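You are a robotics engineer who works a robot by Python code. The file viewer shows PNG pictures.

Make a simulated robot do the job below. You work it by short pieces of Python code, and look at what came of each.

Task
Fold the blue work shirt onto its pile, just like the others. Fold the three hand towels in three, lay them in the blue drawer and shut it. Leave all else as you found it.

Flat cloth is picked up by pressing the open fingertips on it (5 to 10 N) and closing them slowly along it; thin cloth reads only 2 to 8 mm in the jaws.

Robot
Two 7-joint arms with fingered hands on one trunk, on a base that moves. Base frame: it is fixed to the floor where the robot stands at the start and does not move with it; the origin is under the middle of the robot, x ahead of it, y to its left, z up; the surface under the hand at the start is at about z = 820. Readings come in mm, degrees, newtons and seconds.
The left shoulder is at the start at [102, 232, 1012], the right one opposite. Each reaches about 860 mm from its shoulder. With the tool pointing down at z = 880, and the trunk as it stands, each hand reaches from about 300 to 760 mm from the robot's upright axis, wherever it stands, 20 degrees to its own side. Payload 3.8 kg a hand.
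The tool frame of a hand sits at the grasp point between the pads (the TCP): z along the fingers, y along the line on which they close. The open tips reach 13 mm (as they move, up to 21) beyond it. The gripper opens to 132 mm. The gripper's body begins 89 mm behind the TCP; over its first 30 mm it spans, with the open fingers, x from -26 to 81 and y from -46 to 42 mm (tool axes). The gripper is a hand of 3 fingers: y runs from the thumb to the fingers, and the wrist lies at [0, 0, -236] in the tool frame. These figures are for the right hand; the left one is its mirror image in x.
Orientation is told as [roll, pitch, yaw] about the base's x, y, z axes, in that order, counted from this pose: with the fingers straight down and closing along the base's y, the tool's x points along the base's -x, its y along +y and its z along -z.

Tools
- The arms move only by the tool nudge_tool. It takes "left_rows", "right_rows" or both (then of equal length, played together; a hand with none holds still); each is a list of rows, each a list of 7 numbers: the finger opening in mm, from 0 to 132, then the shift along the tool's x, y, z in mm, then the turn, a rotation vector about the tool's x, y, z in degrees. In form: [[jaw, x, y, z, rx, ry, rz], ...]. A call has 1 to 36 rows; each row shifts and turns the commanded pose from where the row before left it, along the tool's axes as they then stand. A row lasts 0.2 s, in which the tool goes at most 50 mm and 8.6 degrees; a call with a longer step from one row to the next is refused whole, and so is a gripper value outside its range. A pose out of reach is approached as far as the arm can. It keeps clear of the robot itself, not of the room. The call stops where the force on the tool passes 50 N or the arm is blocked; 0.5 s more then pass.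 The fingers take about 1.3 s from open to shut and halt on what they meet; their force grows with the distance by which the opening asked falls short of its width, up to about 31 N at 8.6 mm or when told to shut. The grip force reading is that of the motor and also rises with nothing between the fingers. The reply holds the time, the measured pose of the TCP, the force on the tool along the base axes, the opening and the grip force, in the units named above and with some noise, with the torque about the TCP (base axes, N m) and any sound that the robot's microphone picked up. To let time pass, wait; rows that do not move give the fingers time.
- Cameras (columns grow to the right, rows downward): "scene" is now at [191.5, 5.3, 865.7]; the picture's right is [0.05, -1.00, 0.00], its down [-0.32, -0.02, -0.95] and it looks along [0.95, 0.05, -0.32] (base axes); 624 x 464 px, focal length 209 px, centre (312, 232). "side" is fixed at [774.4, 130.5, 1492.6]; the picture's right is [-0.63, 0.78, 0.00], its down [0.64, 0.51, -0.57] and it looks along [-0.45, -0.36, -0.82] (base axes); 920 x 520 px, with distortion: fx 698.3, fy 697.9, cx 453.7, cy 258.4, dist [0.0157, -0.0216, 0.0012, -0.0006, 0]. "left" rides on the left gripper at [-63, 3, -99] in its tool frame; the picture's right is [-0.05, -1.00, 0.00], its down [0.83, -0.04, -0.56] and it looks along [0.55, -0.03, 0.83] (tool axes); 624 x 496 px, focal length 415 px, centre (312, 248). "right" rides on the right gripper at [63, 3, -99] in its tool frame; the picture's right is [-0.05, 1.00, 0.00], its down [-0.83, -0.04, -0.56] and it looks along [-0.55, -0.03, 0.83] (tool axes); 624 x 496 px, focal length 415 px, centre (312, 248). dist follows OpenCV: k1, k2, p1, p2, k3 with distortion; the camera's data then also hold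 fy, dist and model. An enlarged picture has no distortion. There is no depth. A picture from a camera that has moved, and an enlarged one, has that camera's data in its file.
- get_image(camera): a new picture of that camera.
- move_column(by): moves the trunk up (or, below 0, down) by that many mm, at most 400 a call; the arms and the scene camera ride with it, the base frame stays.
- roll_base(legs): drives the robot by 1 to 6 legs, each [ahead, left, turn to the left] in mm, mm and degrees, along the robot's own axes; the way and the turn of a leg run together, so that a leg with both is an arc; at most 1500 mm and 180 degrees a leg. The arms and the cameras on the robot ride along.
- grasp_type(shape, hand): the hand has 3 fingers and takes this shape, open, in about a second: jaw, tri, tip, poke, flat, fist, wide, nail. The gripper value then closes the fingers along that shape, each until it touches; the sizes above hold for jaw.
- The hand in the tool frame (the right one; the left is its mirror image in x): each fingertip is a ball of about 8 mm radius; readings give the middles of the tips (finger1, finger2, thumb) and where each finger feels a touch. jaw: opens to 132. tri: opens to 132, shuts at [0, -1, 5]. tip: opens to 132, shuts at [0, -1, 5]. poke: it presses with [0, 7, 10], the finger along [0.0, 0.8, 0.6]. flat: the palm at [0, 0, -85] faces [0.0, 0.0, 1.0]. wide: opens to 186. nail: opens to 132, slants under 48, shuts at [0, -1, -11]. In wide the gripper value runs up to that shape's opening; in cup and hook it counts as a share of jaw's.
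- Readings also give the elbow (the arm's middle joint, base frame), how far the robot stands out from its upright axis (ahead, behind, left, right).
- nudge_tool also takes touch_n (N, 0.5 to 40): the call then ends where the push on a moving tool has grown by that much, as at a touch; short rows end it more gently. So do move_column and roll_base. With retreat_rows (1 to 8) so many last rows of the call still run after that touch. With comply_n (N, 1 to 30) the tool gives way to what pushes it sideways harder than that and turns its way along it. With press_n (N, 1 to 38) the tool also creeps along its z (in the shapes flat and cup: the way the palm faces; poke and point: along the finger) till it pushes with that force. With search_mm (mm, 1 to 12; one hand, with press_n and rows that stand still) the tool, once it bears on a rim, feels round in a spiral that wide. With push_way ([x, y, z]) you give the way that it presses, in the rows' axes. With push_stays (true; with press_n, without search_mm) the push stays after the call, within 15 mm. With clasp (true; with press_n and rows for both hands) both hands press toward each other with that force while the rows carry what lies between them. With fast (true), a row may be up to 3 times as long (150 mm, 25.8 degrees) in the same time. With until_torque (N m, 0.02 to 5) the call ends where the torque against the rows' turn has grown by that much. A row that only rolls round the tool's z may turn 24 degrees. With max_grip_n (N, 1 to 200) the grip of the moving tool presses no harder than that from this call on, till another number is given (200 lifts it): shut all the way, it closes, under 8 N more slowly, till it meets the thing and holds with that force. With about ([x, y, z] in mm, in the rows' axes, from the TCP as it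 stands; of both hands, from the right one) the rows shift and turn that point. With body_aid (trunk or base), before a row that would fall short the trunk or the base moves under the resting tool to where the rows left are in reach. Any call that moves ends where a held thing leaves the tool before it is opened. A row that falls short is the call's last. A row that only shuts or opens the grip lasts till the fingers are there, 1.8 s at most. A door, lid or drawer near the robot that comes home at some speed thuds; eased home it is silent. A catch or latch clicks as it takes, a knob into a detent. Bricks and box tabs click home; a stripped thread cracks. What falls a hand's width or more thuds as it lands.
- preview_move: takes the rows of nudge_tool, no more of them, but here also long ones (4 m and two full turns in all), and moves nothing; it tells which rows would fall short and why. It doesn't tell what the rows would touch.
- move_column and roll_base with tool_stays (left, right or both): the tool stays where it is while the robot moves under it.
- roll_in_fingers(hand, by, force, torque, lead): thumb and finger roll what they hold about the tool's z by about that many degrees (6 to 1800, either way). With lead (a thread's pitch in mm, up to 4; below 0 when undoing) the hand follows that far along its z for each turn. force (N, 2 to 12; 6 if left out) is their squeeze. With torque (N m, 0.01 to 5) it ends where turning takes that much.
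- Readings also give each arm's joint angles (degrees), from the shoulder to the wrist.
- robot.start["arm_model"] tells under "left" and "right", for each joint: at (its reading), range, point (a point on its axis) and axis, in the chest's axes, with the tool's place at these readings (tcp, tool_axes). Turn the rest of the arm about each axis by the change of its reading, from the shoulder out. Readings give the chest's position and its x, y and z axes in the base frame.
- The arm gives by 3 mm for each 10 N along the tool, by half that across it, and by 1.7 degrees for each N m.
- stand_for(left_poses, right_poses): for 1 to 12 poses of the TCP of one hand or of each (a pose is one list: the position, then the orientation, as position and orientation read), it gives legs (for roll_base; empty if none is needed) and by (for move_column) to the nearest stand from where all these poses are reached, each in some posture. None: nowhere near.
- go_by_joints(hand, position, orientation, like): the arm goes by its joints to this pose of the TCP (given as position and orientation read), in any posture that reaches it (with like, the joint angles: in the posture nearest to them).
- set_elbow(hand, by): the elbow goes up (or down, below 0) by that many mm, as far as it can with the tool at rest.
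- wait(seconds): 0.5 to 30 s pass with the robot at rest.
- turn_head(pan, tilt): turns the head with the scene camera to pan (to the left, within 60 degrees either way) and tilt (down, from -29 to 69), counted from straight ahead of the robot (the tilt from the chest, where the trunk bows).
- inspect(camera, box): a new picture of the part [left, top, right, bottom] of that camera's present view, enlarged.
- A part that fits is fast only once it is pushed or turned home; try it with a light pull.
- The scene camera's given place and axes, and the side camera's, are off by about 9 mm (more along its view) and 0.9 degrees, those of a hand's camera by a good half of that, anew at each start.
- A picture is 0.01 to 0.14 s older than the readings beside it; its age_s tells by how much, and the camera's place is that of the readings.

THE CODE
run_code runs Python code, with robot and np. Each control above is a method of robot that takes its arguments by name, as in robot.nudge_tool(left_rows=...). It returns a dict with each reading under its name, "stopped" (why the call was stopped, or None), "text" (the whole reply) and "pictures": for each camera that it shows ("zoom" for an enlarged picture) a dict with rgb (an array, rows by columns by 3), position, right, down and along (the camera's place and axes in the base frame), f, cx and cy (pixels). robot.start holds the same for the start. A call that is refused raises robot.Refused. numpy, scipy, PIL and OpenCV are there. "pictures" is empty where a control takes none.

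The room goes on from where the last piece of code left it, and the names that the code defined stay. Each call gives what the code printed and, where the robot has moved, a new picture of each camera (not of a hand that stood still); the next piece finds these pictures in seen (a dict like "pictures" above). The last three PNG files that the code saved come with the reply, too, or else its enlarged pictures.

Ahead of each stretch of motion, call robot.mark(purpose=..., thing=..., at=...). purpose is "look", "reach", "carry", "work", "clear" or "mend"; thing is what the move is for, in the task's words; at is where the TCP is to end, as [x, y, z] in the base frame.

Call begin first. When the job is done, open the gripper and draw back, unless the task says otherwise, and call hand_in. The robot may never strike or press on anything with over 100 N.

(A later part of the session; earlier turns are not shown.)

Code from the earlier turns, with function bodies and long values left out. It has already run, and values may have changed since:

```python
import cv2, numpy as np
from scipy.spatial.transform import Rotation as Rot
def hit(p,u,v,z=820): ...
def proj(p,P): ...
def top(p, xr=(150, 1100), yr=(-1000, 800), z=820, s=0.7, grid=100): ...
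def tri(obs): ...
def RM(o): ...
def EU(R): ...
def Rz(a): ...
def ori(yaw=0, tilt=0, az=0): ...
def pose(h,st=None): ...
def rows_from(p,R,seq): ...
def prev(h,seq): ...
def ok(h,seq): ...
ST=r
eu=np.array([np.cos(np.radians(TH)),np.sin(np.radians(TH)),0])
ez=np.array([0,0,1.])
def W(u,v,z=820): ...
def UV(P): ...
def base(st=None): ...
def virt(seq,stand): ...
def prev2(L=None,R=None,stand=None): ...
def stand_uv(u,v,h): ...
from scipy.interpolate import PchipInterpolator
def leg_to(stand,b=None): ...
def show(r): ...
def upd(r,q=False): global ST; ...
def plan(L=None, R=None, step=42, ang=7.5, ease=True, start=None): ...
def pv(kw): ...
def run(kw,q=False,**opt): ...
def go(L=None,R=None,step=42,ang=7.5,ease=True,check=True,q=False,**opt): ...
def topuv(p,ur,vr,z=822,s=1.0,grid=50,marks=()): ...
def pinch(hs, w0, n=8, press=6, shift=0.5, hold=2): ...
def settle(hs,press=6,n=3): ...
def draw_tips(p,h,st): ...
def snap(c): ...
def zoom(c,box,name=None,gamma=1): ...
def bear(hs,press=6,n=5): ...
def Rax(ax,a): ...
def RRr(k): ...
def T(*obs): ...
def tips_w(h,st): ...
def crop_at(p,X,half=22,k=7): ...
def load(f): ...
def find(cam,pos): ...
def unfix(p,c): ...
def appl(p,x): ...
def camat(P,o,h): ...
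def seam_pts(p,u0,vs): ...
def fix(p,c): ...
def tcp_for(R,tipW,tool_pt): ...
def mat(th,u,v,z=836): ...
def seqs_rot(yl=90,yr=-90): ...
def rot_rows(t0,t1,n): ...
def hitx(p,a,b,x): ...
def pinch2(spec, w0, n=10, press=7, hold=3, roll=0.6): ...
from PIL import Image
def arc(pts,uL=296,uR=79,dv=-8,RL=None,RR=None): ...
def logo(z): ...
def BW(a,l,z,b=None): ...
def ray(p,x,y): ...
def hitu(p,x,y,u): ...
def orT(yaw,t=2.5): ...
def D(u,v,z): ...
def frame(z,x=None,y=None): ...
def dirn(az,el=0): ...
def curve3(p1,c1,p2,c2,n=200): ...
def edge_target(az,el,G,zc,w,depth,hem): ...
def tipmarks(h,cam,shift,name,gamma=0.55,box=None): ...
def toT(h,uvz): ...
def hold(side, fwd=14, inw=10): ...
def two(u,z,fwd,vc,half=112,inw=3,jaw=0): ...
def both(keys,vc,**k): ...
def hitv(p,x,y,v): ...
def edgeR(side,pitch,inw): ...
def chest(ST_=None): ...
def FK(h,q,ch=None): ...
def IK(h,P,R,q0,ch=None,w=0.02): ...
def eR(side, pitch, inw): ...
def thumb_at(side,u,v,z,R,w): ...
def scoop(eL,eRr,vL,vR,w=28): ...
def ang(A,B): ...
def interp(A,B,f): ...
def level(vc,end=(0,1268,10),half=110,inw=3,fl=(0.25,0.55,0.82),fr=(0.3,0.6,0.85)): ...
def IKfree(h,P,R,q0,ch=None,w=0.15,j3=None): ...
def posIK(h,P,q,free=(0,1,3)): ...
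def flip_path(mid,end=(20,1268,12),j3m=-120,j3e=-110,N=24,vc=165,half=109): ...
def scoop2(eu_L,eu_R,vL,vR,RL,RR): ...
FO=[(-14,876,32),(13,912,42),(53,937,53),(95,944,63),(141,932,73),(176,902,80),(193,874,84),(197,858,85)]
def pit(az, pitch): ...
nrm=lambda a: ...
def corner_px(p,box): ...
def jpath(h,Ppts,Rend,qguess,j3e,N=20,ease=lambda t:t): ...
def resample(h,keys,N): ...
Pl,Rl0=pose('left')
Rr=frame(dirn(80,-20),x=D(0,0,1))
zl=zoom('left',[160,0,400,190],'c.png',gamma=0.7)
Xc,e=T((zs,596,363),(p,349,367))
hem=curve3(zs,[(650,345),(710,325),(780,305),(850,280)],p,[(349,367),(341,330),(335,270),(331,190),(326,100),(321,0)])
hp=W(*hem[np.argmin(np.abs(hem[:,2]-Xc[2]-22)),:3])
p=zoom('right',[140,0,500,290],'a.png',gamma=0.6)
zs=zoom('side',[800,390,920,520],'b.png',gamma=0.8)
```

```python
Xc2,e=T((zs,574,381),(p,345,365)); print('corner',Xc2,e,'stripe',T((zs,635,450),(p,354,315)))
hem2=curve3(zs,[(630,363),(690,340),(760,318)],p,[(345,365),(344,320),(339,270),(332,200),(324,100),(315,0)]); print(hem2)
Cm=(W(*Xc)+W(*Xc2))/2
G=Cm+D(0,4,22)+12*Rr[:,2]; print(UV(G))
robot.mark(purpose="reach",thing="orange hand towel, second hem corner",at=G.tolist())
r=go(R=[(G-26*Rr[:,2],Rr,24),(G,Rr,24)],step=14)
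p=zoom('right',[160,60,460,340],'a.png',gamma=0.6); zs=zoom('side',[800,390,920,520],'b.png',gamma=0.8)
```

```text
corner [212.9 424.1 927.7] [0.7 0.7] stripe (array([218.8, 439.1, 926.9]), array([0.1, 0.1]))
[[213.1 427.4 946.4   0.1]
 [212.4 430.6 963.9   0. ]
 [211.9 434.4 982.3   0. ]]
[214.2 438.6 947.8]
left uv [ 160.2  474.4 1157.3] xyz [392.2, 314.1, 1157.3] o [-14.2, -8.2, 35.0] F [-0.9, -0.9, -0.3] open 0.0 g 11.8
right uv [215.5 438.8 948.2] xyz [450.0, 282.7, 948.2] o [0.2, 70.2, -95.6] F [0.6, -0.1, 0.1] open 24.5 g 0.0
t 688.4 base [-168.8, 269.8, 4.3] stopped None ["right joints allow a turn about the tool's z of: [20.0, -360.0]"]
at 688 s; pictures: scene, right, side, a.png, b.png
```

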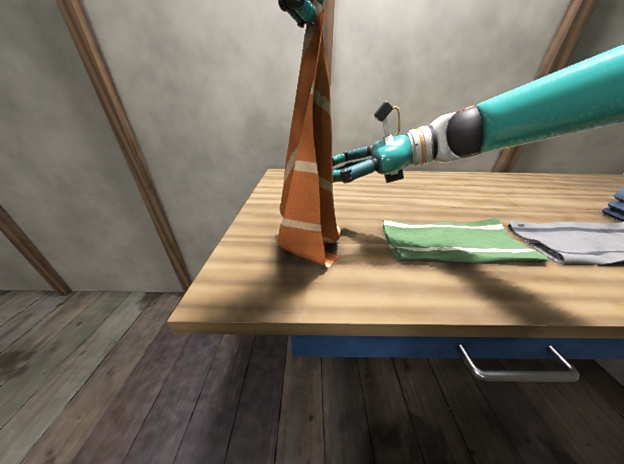

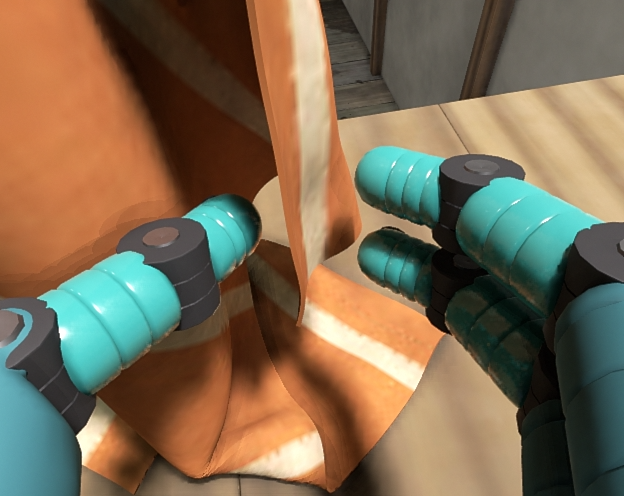

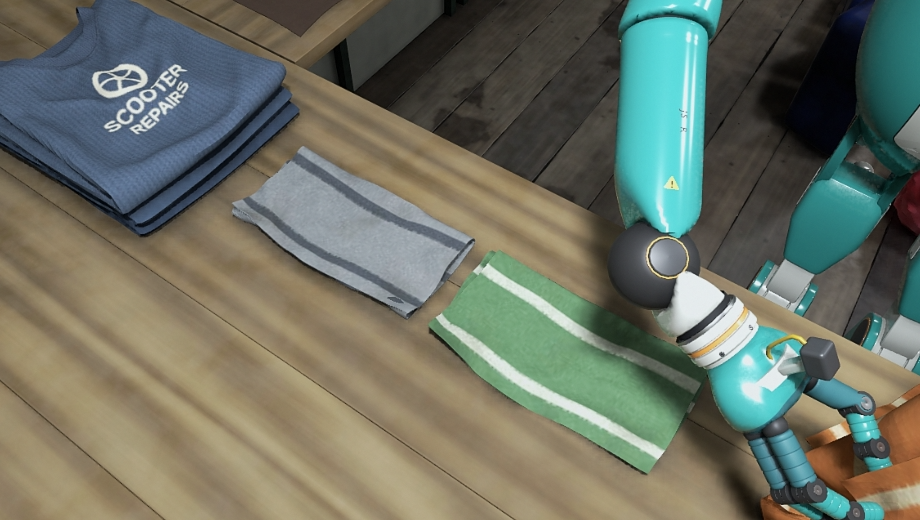

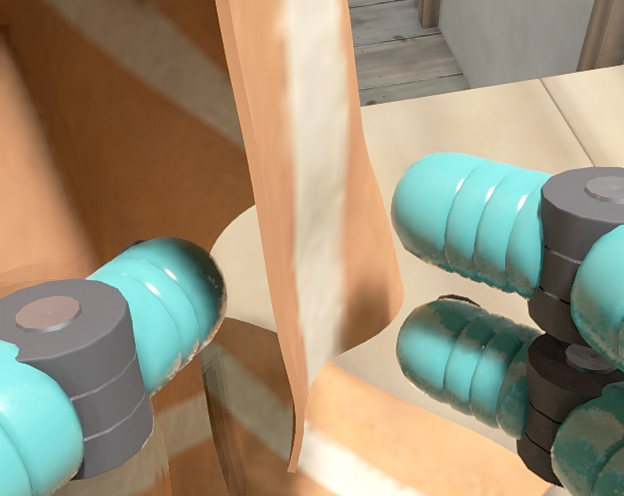

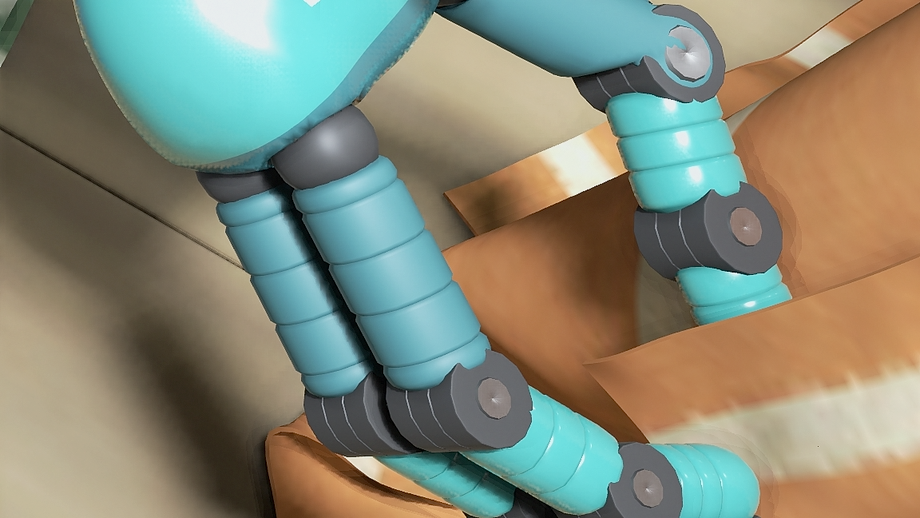

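```python
r=run({'right_rows':[[17,0,1,0,0,0,0],[10,0,1,0,0,0,0],[3,0,0,0,0,0,0]]+[[0]*7]*5},max_grip_n=12)
print(ST['right_fingertips'],ST['right_joint angles'],ST['left_joint angles'])
Pl,Rl0=pose('left'); Pr,Rr0=pose('right'); print(np.linalg.norm(Pl-Pr))
RlE=eR(1,79,12); RrE=hold(-1,11,3); PL=W(20,568,1266); PR=W(20,349,1266)
d0=Pr-Pl; d1=PR-PL; rv=np.cross(d0,d1); a=np.arctan2(np.linalg.norm(rv),d0@d1); rv=rv/np.linalg.norm(rv)*a
N=22; ts=np.linspace(0,1,N+1)[1:]
cands=[]
for um in (170,200):
  Lp=PchipInterpolator([0,0.45,1],[Pl,W(um-40,530,1235),PL])
  dd=lambda t: Rot.from_rotvec(rv*t).apply(d0/np.linalg.norm(d0))*(np.linalg.norm(d0)*(1-t)+np.linalg.norm(d1)*t-10*np.sin(np.pi*t))
  Ls=[(Lp(t),interp(Rl0,RlE,t),0) for t in ts]
  for j3 in (-80,-100,-120):
    Rs,Q=jpath('right',[Lp(t)+dd(t) for t in ts],RrE,[150,58,j3,94,130,-85,55.],j3,N=N)
    kw=plan(Ls,Rs,step=32,ang=7.8); t=pv(kw); print(um,j3,len(kw['left_rows']),t[:150]); cands.append((kw,t,Ls,Rs))
```

```text
left uv [ 160.3  474.5 1157.2] xyz [392.3, 314.2, 1157.2] o [-14.2, -8.1, 35.0] F [1.3, -0.2, -0.4] open 0.0 g 11.8
right uv [215.1 437.7 949.4] xyz [449.7, 281.6, 949.4] o [0.2, 70.2, -95.6] F [0.2, -0.7, 0.4] open 3.1 g 12.0
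t 691.1 base [-168.8, 269.8, 4.3] stopped None ["right joints allow a turn about the tool's z of: [20.0, -360.0]"]
[[12.1, 7.6, 4.5], [-11.2, 8.0, 4.1], [-0.4, -6.1, 2.0]] [81.3, 41.0, -93.0, 53.6, 4.1, 48.4, 164.8] [104.6, 31.5, -56.8, 66.5, -94.5, 96.8, -2.8]
218.0329332921979
170 -80 16 every row is in reach
170 -100 16 every row is in reach
170 -120 16 every row is in reach
200 -80 17 every row is in reach
200 -100 16 every row is in reach
200 -120 16 every row is in reach
at 691 s; pictures: scene, right, side
```

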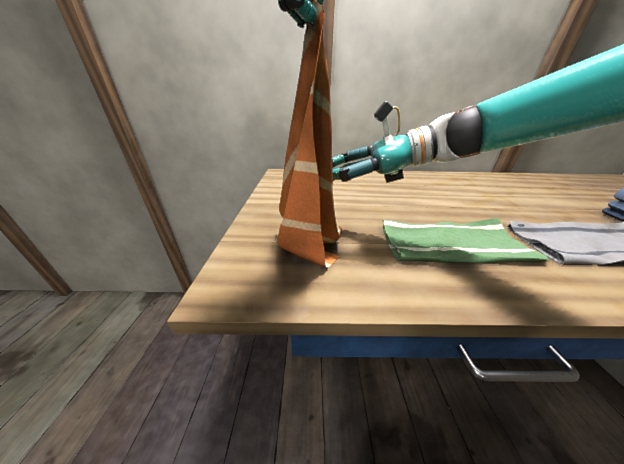

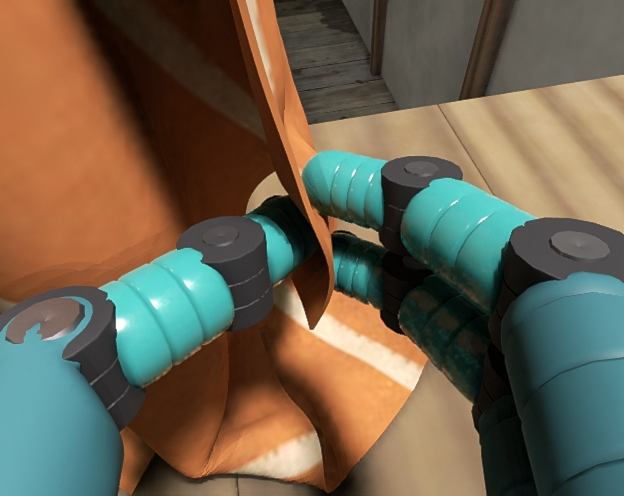

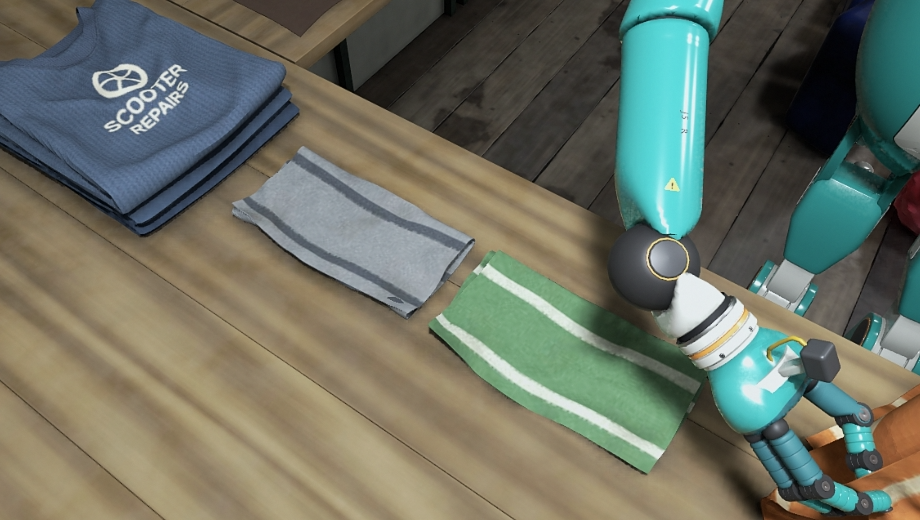

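```python
kw,t,Ls,Rs=cands[3]
print(min(UV(a[0])[1] for a in Rs),max(np.linalg.norm(a[0]-b[0]) for a,b in zip(Ls,Rs)))
robot.mark(purpose="work",thing="orange hand towel",at=Rs[-1][0].tolist())
r=run(kw)
print(ST['right_joint angles'],ST['left_joint angles'],ST['left_fingertips'],ST['right_fingertips'])
```

```text
348.9 219.00000000000003
left uv [  18.9  566.9 1267.1] xyz [244.3, 395.7, 1267.1] o [10.8, -11.5, -87.8] F [-0.1, -0.1, 0.1] open 0.0 g 11.8
right uv [  24.7  349.4 1264.9] xyz [266.4, 179.3, 1264.9] o [11.0, 3.3, -85.8] F [0.1, 0.8, 0.4] open 3.2 g 11.7
t 696.0 base [-168.8, 269.8, 4.3] stopped None ["left joints allow a turn about the tool's z of: [60.0, -320.0]", "right joints allow a turn about the tool's z of: [140.0, -240.0]"]
[151.1, 59.3, -112.6, 92.9, 134.1, -82.0, 52.2] [114.3, 58.5, -57.2, 94.1, -67.2, 101.2, -111.6] [[-12.0, 1.6, 6.1], [12.1, 5.8, 5.3], [0.0, -5.8, 3.8]] [[11.6, 5.7, 3.6], [-11.2, 8.0, 4.1], [0.1, -4.7, 1.5]]
at 696 s; pictures: scene, right, left, side
```

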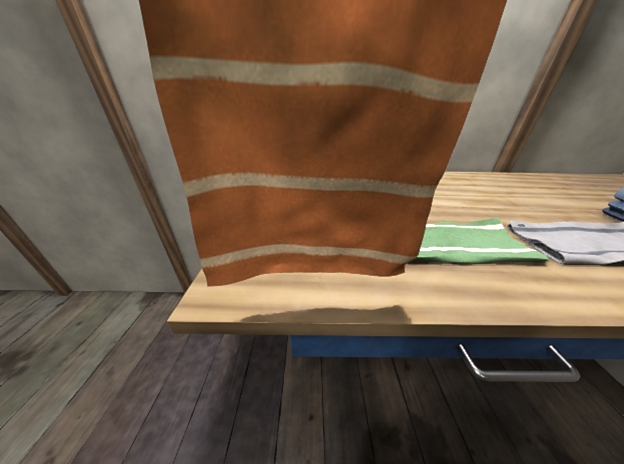

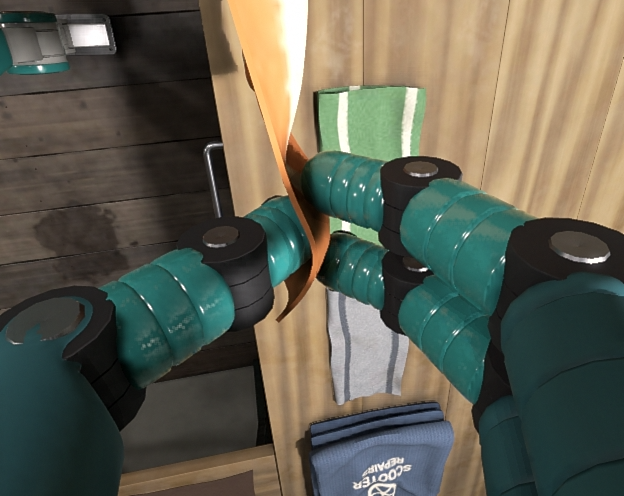

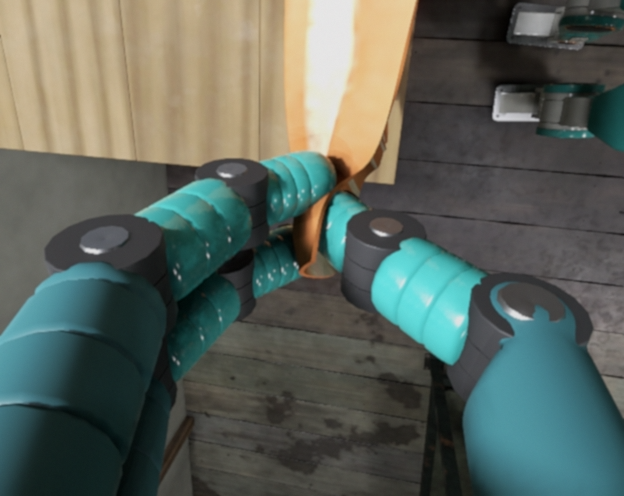

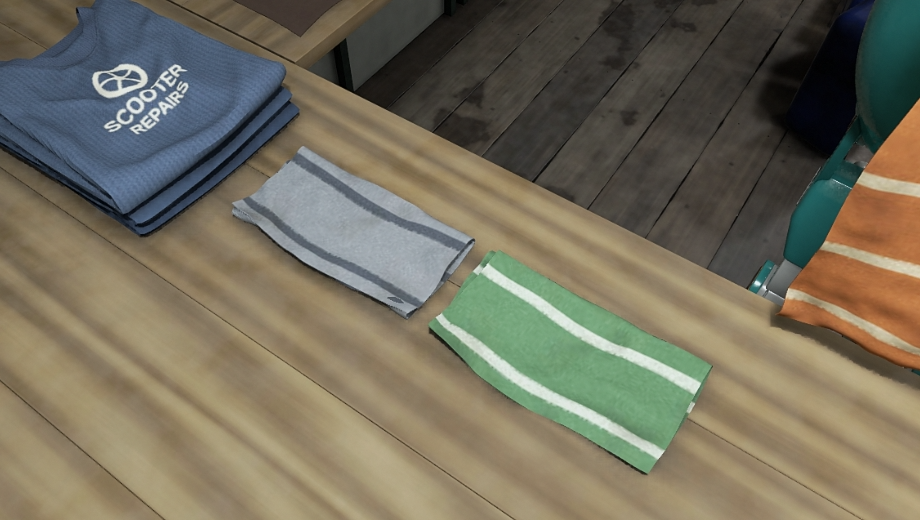

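```python
ps=snap('side'); pc=snap('scene'); pl=snap('left')
zc=zoom('scene',[180,200,440,320],'a.png',gamma=0.55); zs=zoom('side',[750,250,920,400],'b.png',gamma=0.8)
print('right',T((ps,779,314),(pc,403,273)),[hitu(pc,207,285,u).round() for u in (0,15,30)])
```

```text
right (array([ 29.2, 339.1, 861. ]), array([0.5, 0.5])) [array([  0., 601., 873.]), array([ 15., 612., 857.]), array([ 30., 623., 841.])]
at 698 s; pictures: a.png, b.png
```

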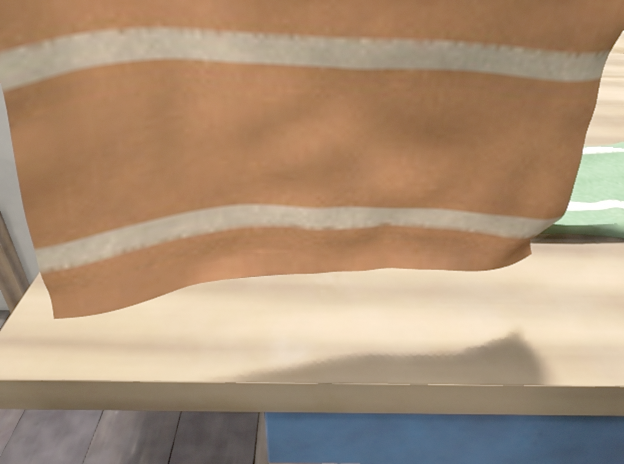

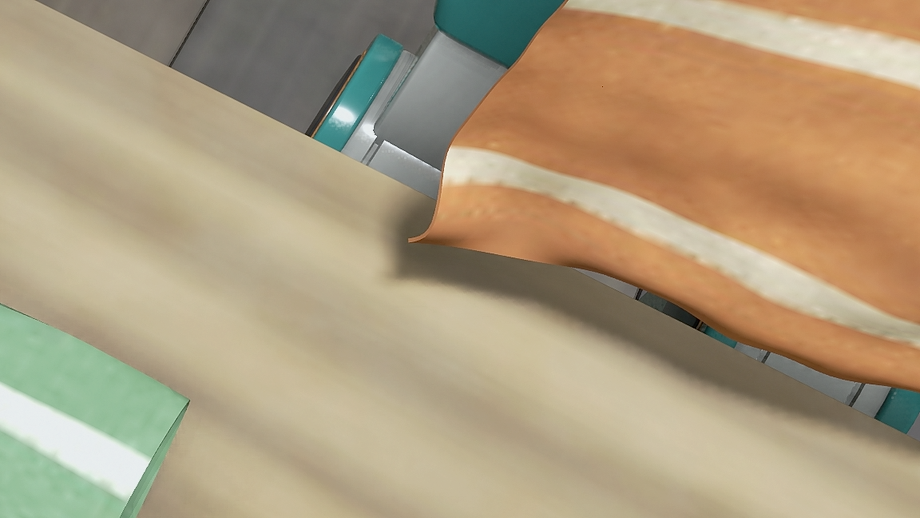

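```python
K=[(-25,1262,10),(-52,1230,8),(-46,1200,8),(20,1197,10),(103,1160,14),(182,1072,22),(243,1002,28),(287,948,33)]
def tw(K,vl=568,vr=349): return dict(L=[(W(u,vl,z),eR(1,90-f,12),0) for u,z,f in K],R=[(W(u,vr,z),hold(-1,f,3),0) for u,z,f in K])
robot.mark(purpose="work",thing="orange hand towel",at=W(287,458,948).tolist())
r=go(**tw(K),step=22)
zc=zoom('scene',[190,260,450,380],'a.png',gamma=0.7)
```

```text
left uv [289.2 568.2 949.6] xyz [513.8, 417.3, 949.6] o [33.8, -9.9, -92.5] F [-0.3, 0.2, 0.0] open 0.0 g 11.7
right uv [283.4 350.2 948.2] xyz [524.3, 199.5, 948.2] o [33.0, 1.8, -84.1] F [1.0, 0.9, 0.5] open 2.8 g 11.7
t 704.2 base [-168.8, 269.8, 4.3] stopped None ["left joints allow a turn about the tool's z of: [40.0, -330.0]", "right joints allow a turn about the tool's z of: [110.0, -230.0]"]
at 704 s; pictures: scene, right, left, side, a.png
```

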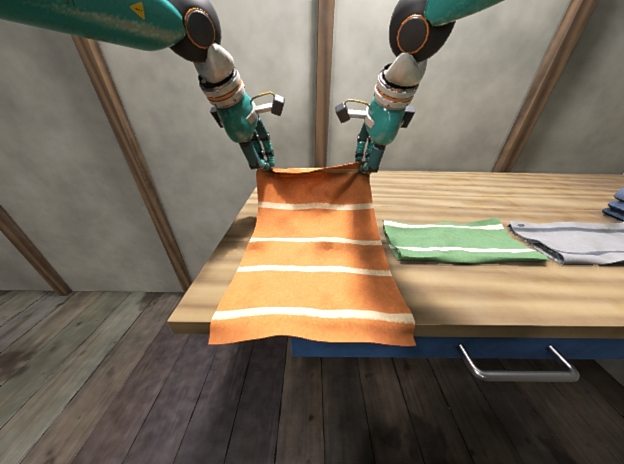

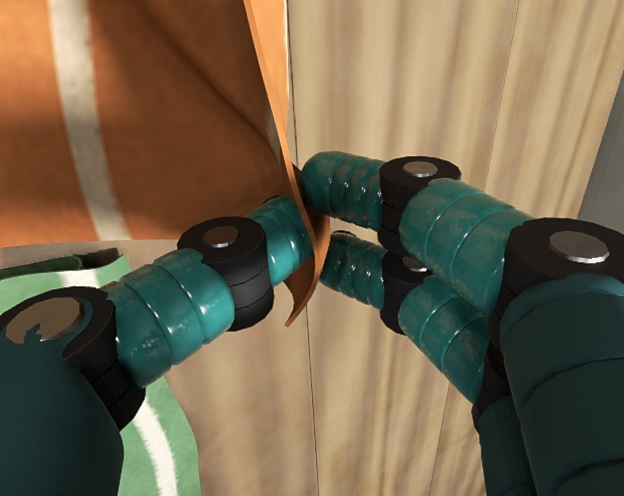

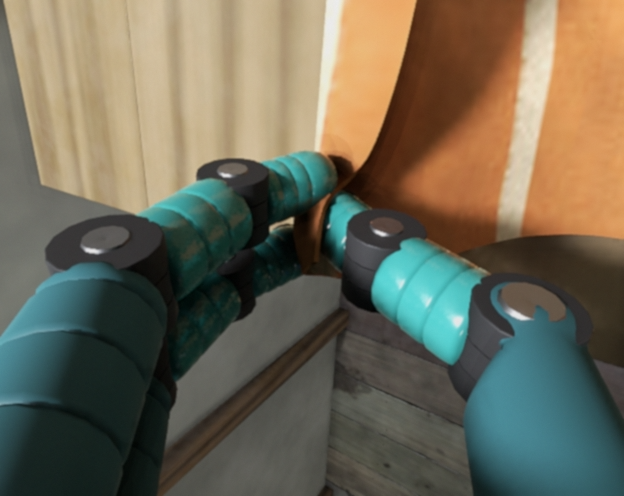

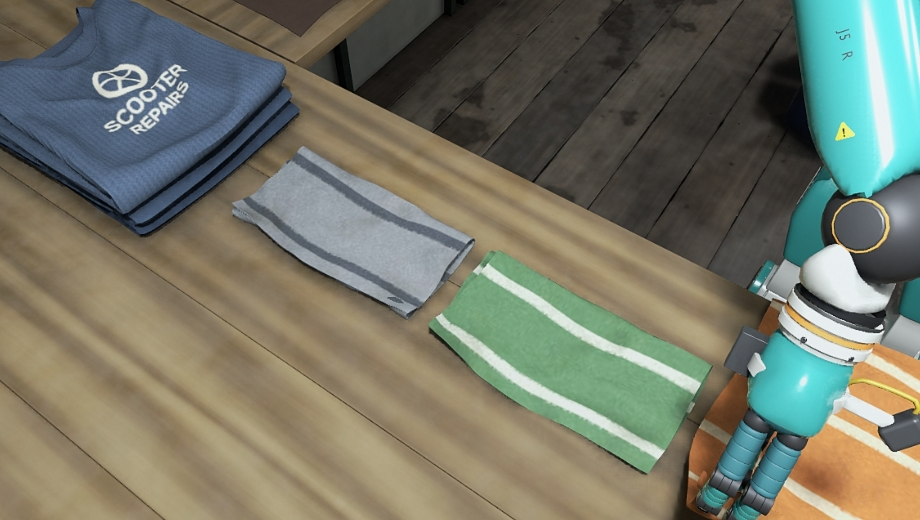

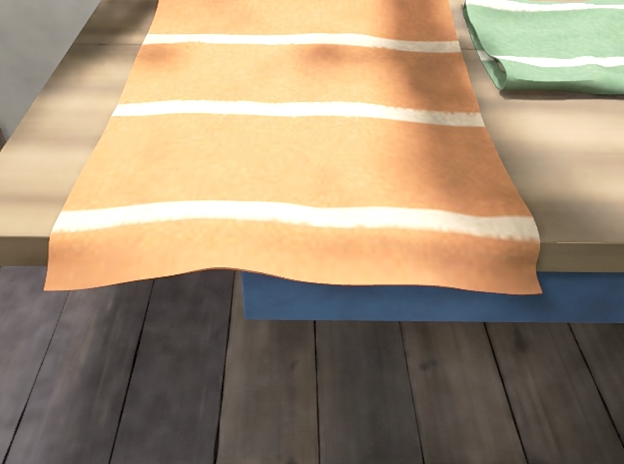

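```python
ps=snap('scene'); pd=snap('side'); pl=snap('left'); pr=snap('right')
Image.fromarray(ps['rgb']).resize((1248,928),Image.BICUBIC).save('a.png')
Image.fromarray(pd['rgb']).save('b.png')
Image.fromarray(np.hstack([pl['rgb'],pr['rgb']])).save('c.png')
for h in ('left','right'): print(h,UV(pose(h)[0]),ST[h+'_fingertips'])
print([k for k in ST.keys()])
print(FO)
```

```text
left [289.2 568.2 949.6] [[-11.2, 1.9, 4.9], [11.5, 5.9, 6.0], [0.0, -5.8, 3.8]]
right [283.4 350.2 948.2] [[11.6, 5.7, 3.6], [-11.2, 8.0, 4.1], [0.1, -4.7, 1.5]]
['stopped', 'text', 't', 'left_position', 'left_orientation', 'left_wrist_force', 'left_ft_torque', 'left_opening', 'left_gripper_force', 'left_shape', 'left_fingertips', 'left_joint angles', 'left_elbow', 'right_position', 'right_orientation', 'right_wrist_force', 'right_ft_torque', 'right_opening', 'right_gripper_force', 'right_shape', 'right_fingertips', 'right_joint angles', 'right_elbow', 'trunk travel left (down, up)', 'robot x, y, heading', 'stands out', 'chest position', 'chest axes', 'head pan, tilt', 'pictures', "left joints allow a turn about the tool's z of", "right joints allow a turn about the tool's z of", 'left_mean force', 'right_mean force', 'left_touch', 'stopped in row 8 (left hand)', 'the left hand was carried 50.0 mm aside', 'the right hand was carried 41.0 mm aside', 'cut short', 'stopped in row 7 (right hand)', 'stopped in row 4 (right hand)', 'right_touch', 'left hand out of reach, approached as far as the arm can', 'right hand out of reach, approached as far as the arm can']
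[(-14, 876, 32), (13, 912, 42), (53, 937, 53), (95, 944, 63), (141, 932, 73), (176, 902, 80), (193, 874, 84), (197, 858, 85)]
at 704 s; pictures: a.png, b.png, c.png
```

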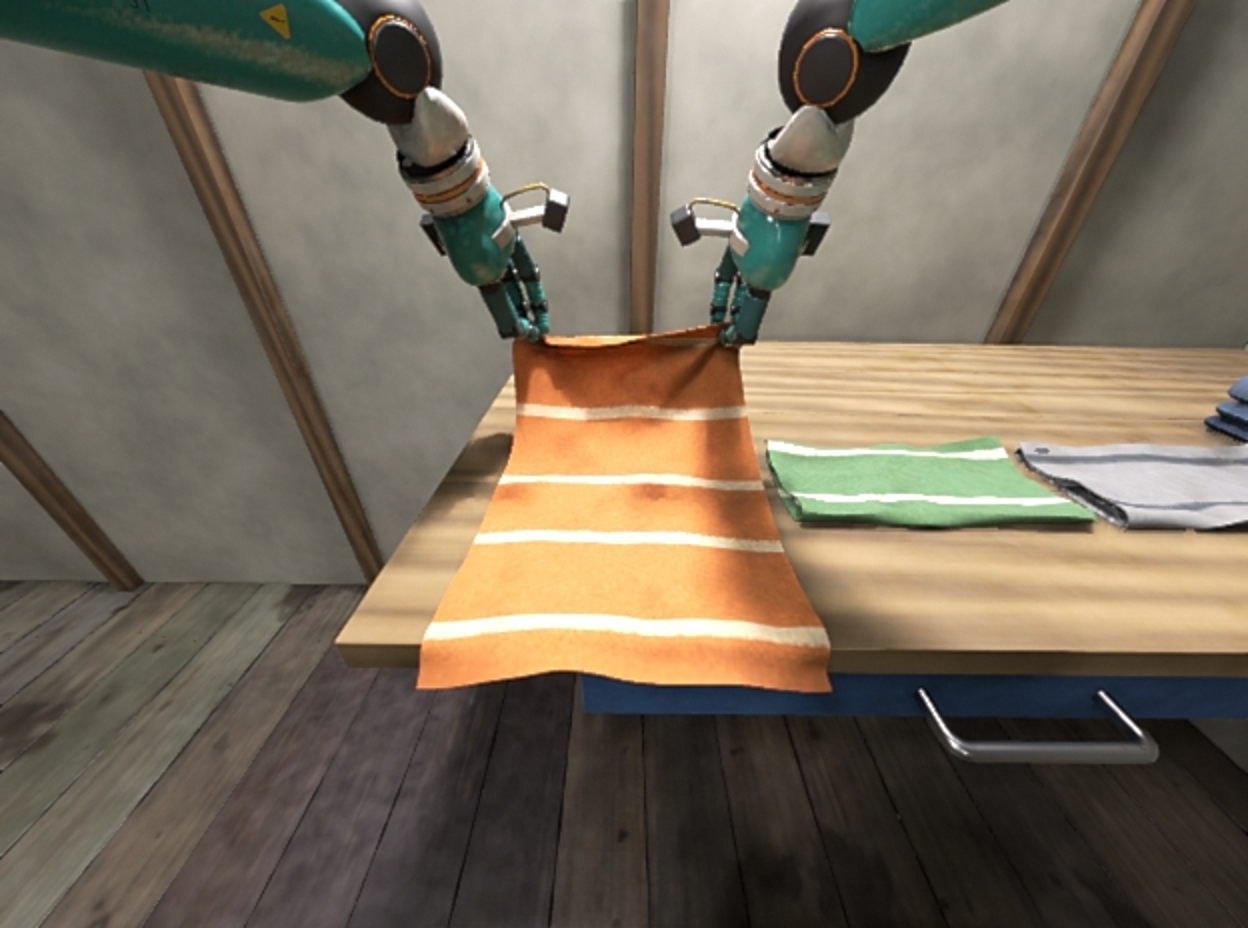

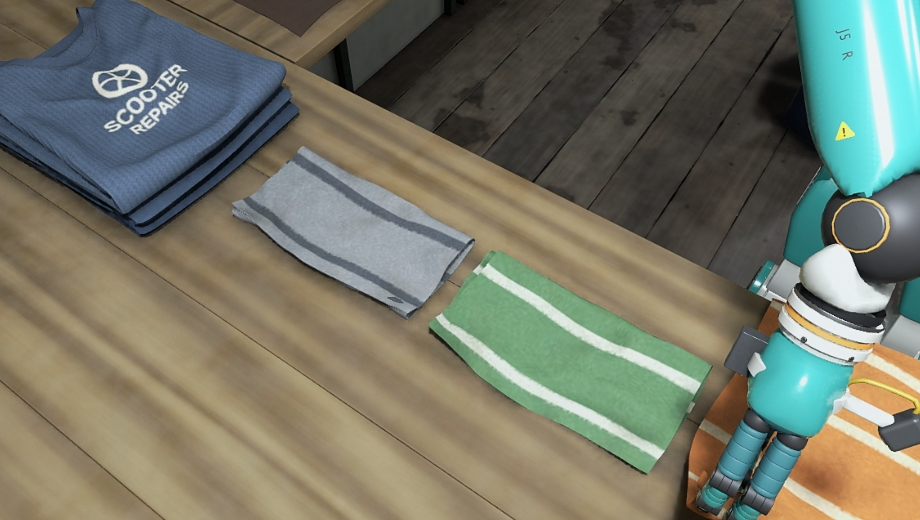

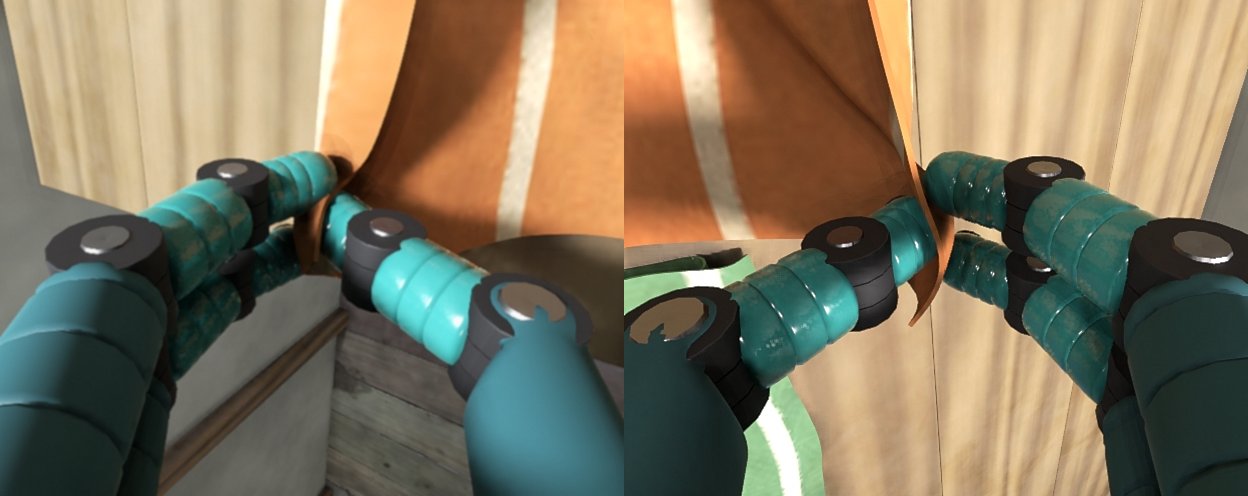

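```python
for (x,y) in [(430,634),(620,625),(825,638),(480,539),(630,538),(778,547),(500,481),(630,479),(760,486),(420,688),(830,692),(575,672),(337,642),(900,652)]:
    print((x,y),UV(hit(ps,x/2,y/2,823)))
z=zoom('scene',(190,290,430,370),'a.png')
topuv(ps,(-100,320),(280,680),823,2.2).save('b.png')
```

```text
(430, 634) [-10.8 600.1 823. ]
(620, 625) [ -5.5 471.  823. ]
(825, 638) [-17.5 334.9 823. ]
(480, 539) [ 83. 593. 823.]
(630, 538) [ 81.7 462.7 823. ]
(778, 547) [ 68.4 339.  823. ]
(500, 481) [171.4 597.4 823. ]
(630, 479) [171.8 461.2 823. ]
(760, 486) [156.1 329.7 823. ]
(420, 688) [-48.  591.7 823. ]
(830, 692) [-53.3 346.6 823. ]
(575, 672) [-39.1 498.8 823. ]
(337, 642) [-16.  660.5 823. ]
(900, 652) [-28.2 291.2 823. ]
at 704 s; pictures: a.png, b.png
```

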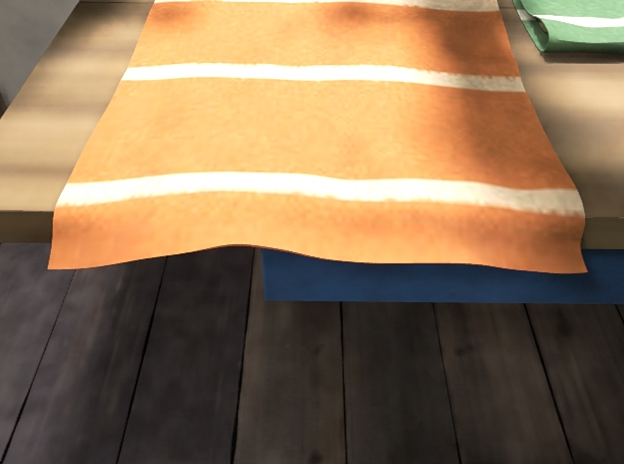

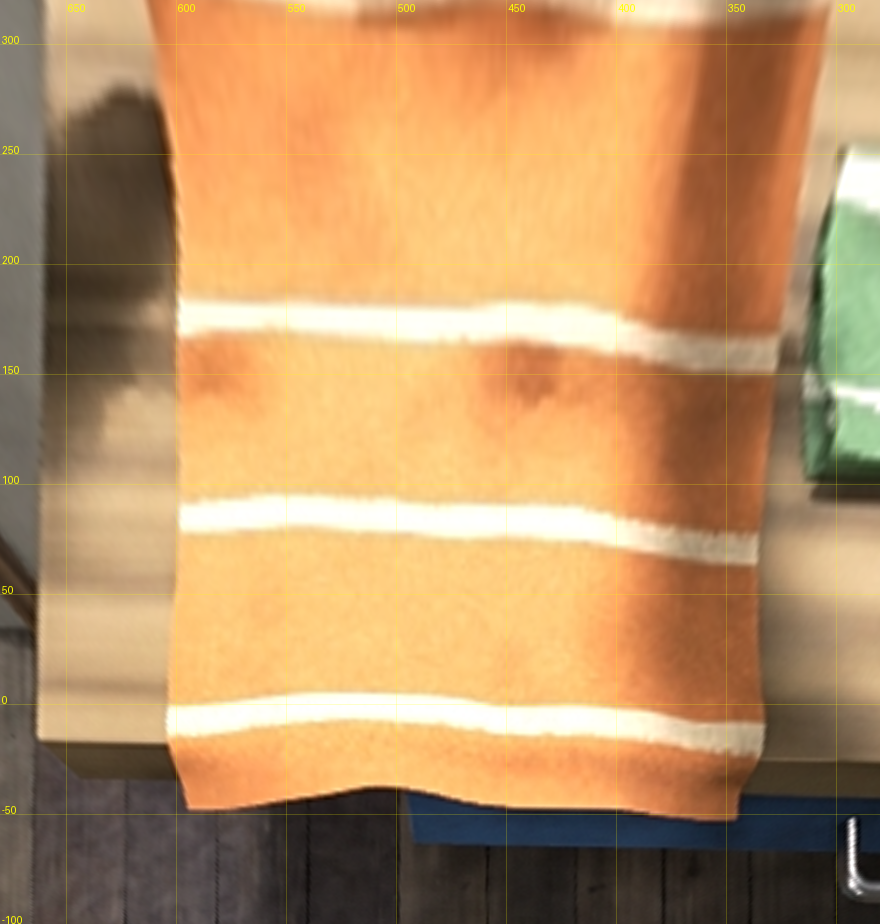

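```python
robot.mark(purpose='work',thing='orange hand towel',at=[float(x) for x in W(150,458,868)])
r=go(**tw([(250,936,30),(205,920,28),(172,895,27),(153,870,26)]),step=34)
ps=snap('scene'); pd=snap('side'); pl=snap('left'); pr=snap('right')
topuv(ps,(-100,320),(280,680),823,2.0).save('a.png')
z=zoom('side',(600,300,920,520),'b.png')
```

```text
left uv [152.6 567.4 869.4] xyz [377.6, 406.2, 869.4] o [26.9, -11.0, -90.8] F [-0.7, -0.3, -0.7] open 0.0 g 12.1
right uv [152.5 349.2 869.7] xyz [393.9, 188.7, 869.7] o [26.4, 2.5, -84.9] F [0.7, 1.1, -1.3] open 2.8 g 12.3
t 705.8 base [-168.8, 269.9, 4.3] stopped None ["left joints allow a turn about the tool's z of: [110.0, -330.0]", "right joints allow a turn about the tool's z of: [90.0, -280.0]"]
at 706 s; pictures: scene, right, left, side, a.png, b.png
```

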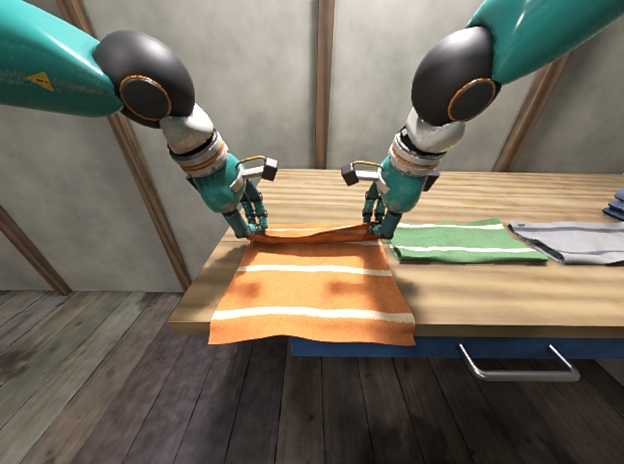

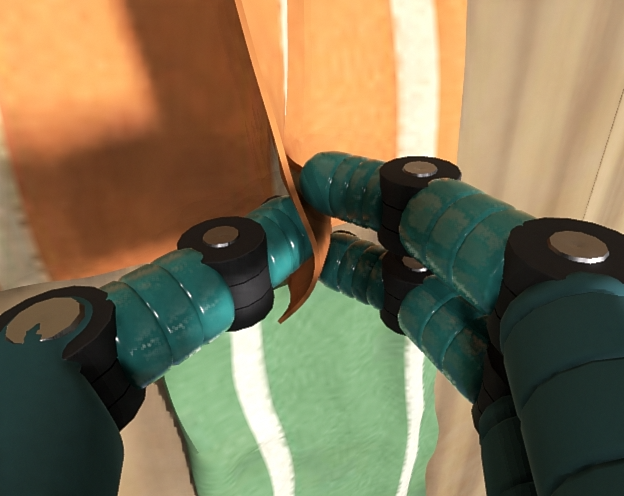

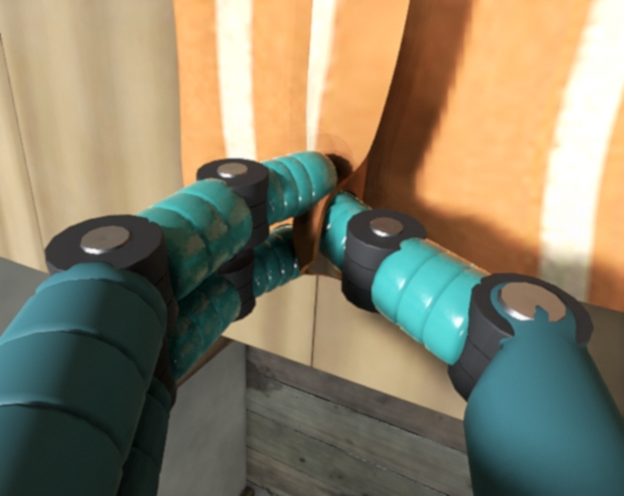

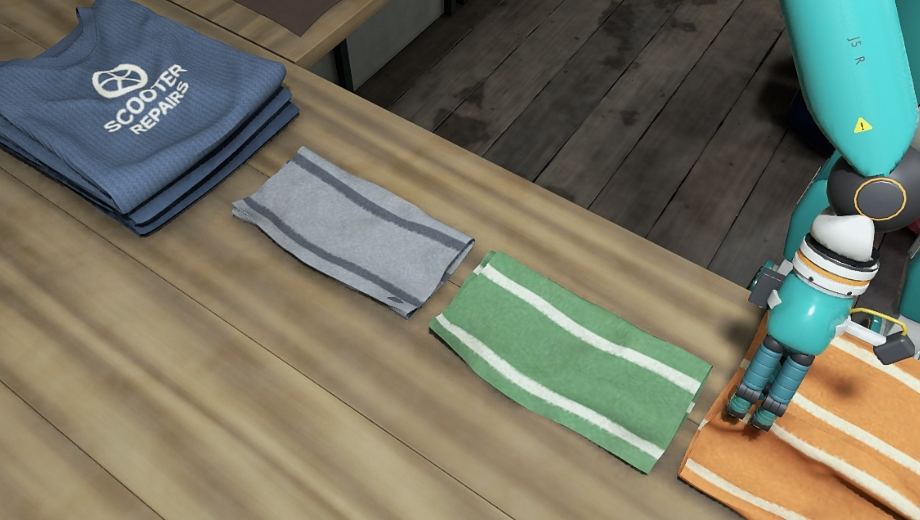

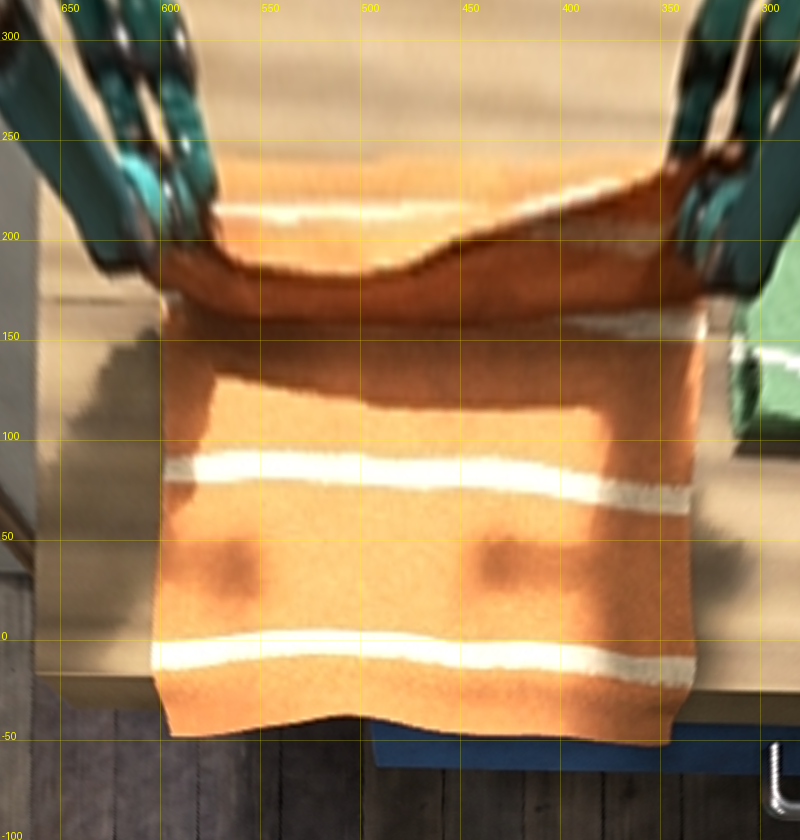

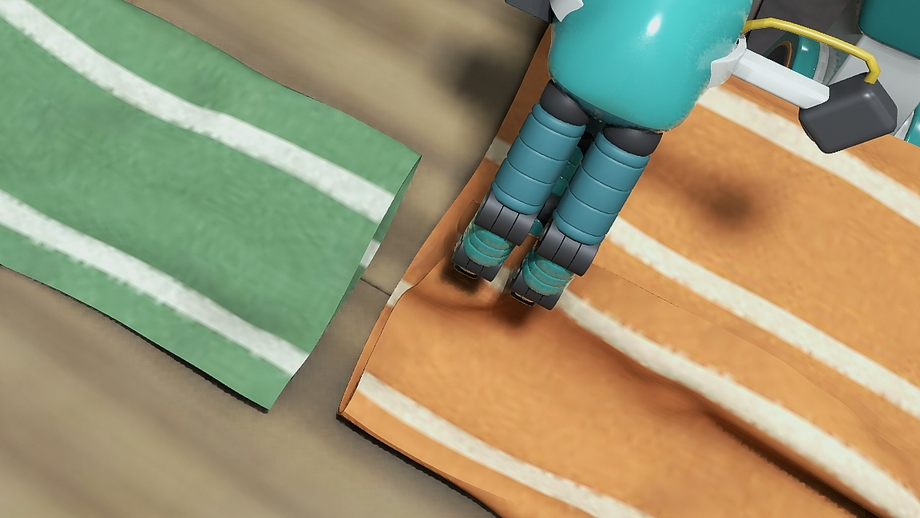

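```python
print('fold corner',UV(hit(z,340,413,824)),UV(hit(z,500,515,824)))
print('stripe4',UV(hit(z,362,380,828)),UV(hit(z,620,510,828)))
print('stripe3',UV(hit(z,395,297,822)),'stripe2',UV(hit(z,492,150,822)))
print('stripe1',UV(hit(z,710,95,822)),UV(hit(z,900,215,822)))
print('green',UV(hit(z,268,410,826)),UV(hit(z,420,155,826)))
topuv(pd,(-60,300),(250,520),825,2.5).save('a.png')
```

```text
fold corner [230.7 323.7 824. ] [232.8 392.5 824. ]
stripe4 [214.7 325.3 828. ] [206.3 430.2 828. ]
stripe3 [170.2 323.  822. ] stripe2 [ 80.2 332.1 822. ]
stripe1 [ -3.3 405.2 822. ] [  9.6 492.6 822. ]
green [246.9 298.7 826. ] [103.3 305.9 826. ]
at 706 s; pictures: a.png
```

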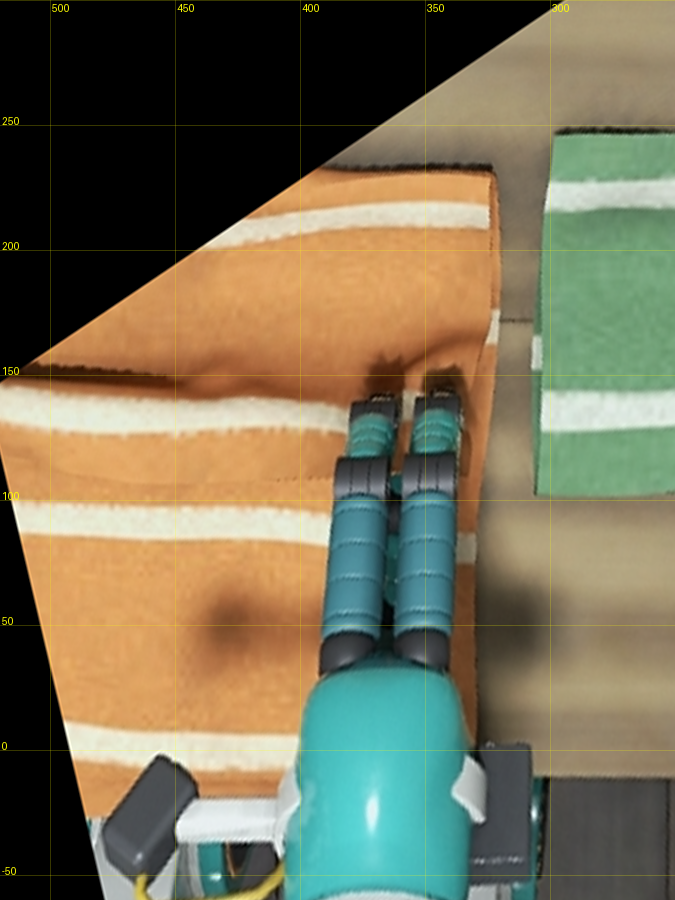

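```python
robot.mark(purpose='work',thing='orange hand towel',at=[float(x) for x in W(142,458,851)])
r=go(**tw([(142,851,25)]),step=12,q=True)
robot.mark(purpose='clear',thing='orange hand towel',at=[float(x) for x in W(137,458,860)])
rows=[[10,0,0,-1,0,0,0],[20,0,0,-3,0,0,0],[24,0,0,-6,0,0,0],[26,0,0,-10,0,0,0]]
r=run(dict(left_rows=rows,right_rows=rows))
```

```text
left uv [133.3 571.1 871.4] xyz [358.1, 408.5, 871.4] o [25.5, -10.6, -91.0] F [1.1, -0.5, 0.0] open 25.7 g 0.0
right uv [132.8 348.1 872.6] xyz [374.3, 186.1, 872.6] o [25.0, 2.5, -84.5] F [0.2, 0.0, 0.2] open 25.6 g 0.1
t 709.2 base [-168.8, 269.8, 4.3] stopped None ["left joints allow a turn about the tool's z of: [120.0, -330.0]", "right joints allow a turn about the tool's z of: [90.0, -280.0]"]
at 709 s; pictures: scene, right, left, side
```

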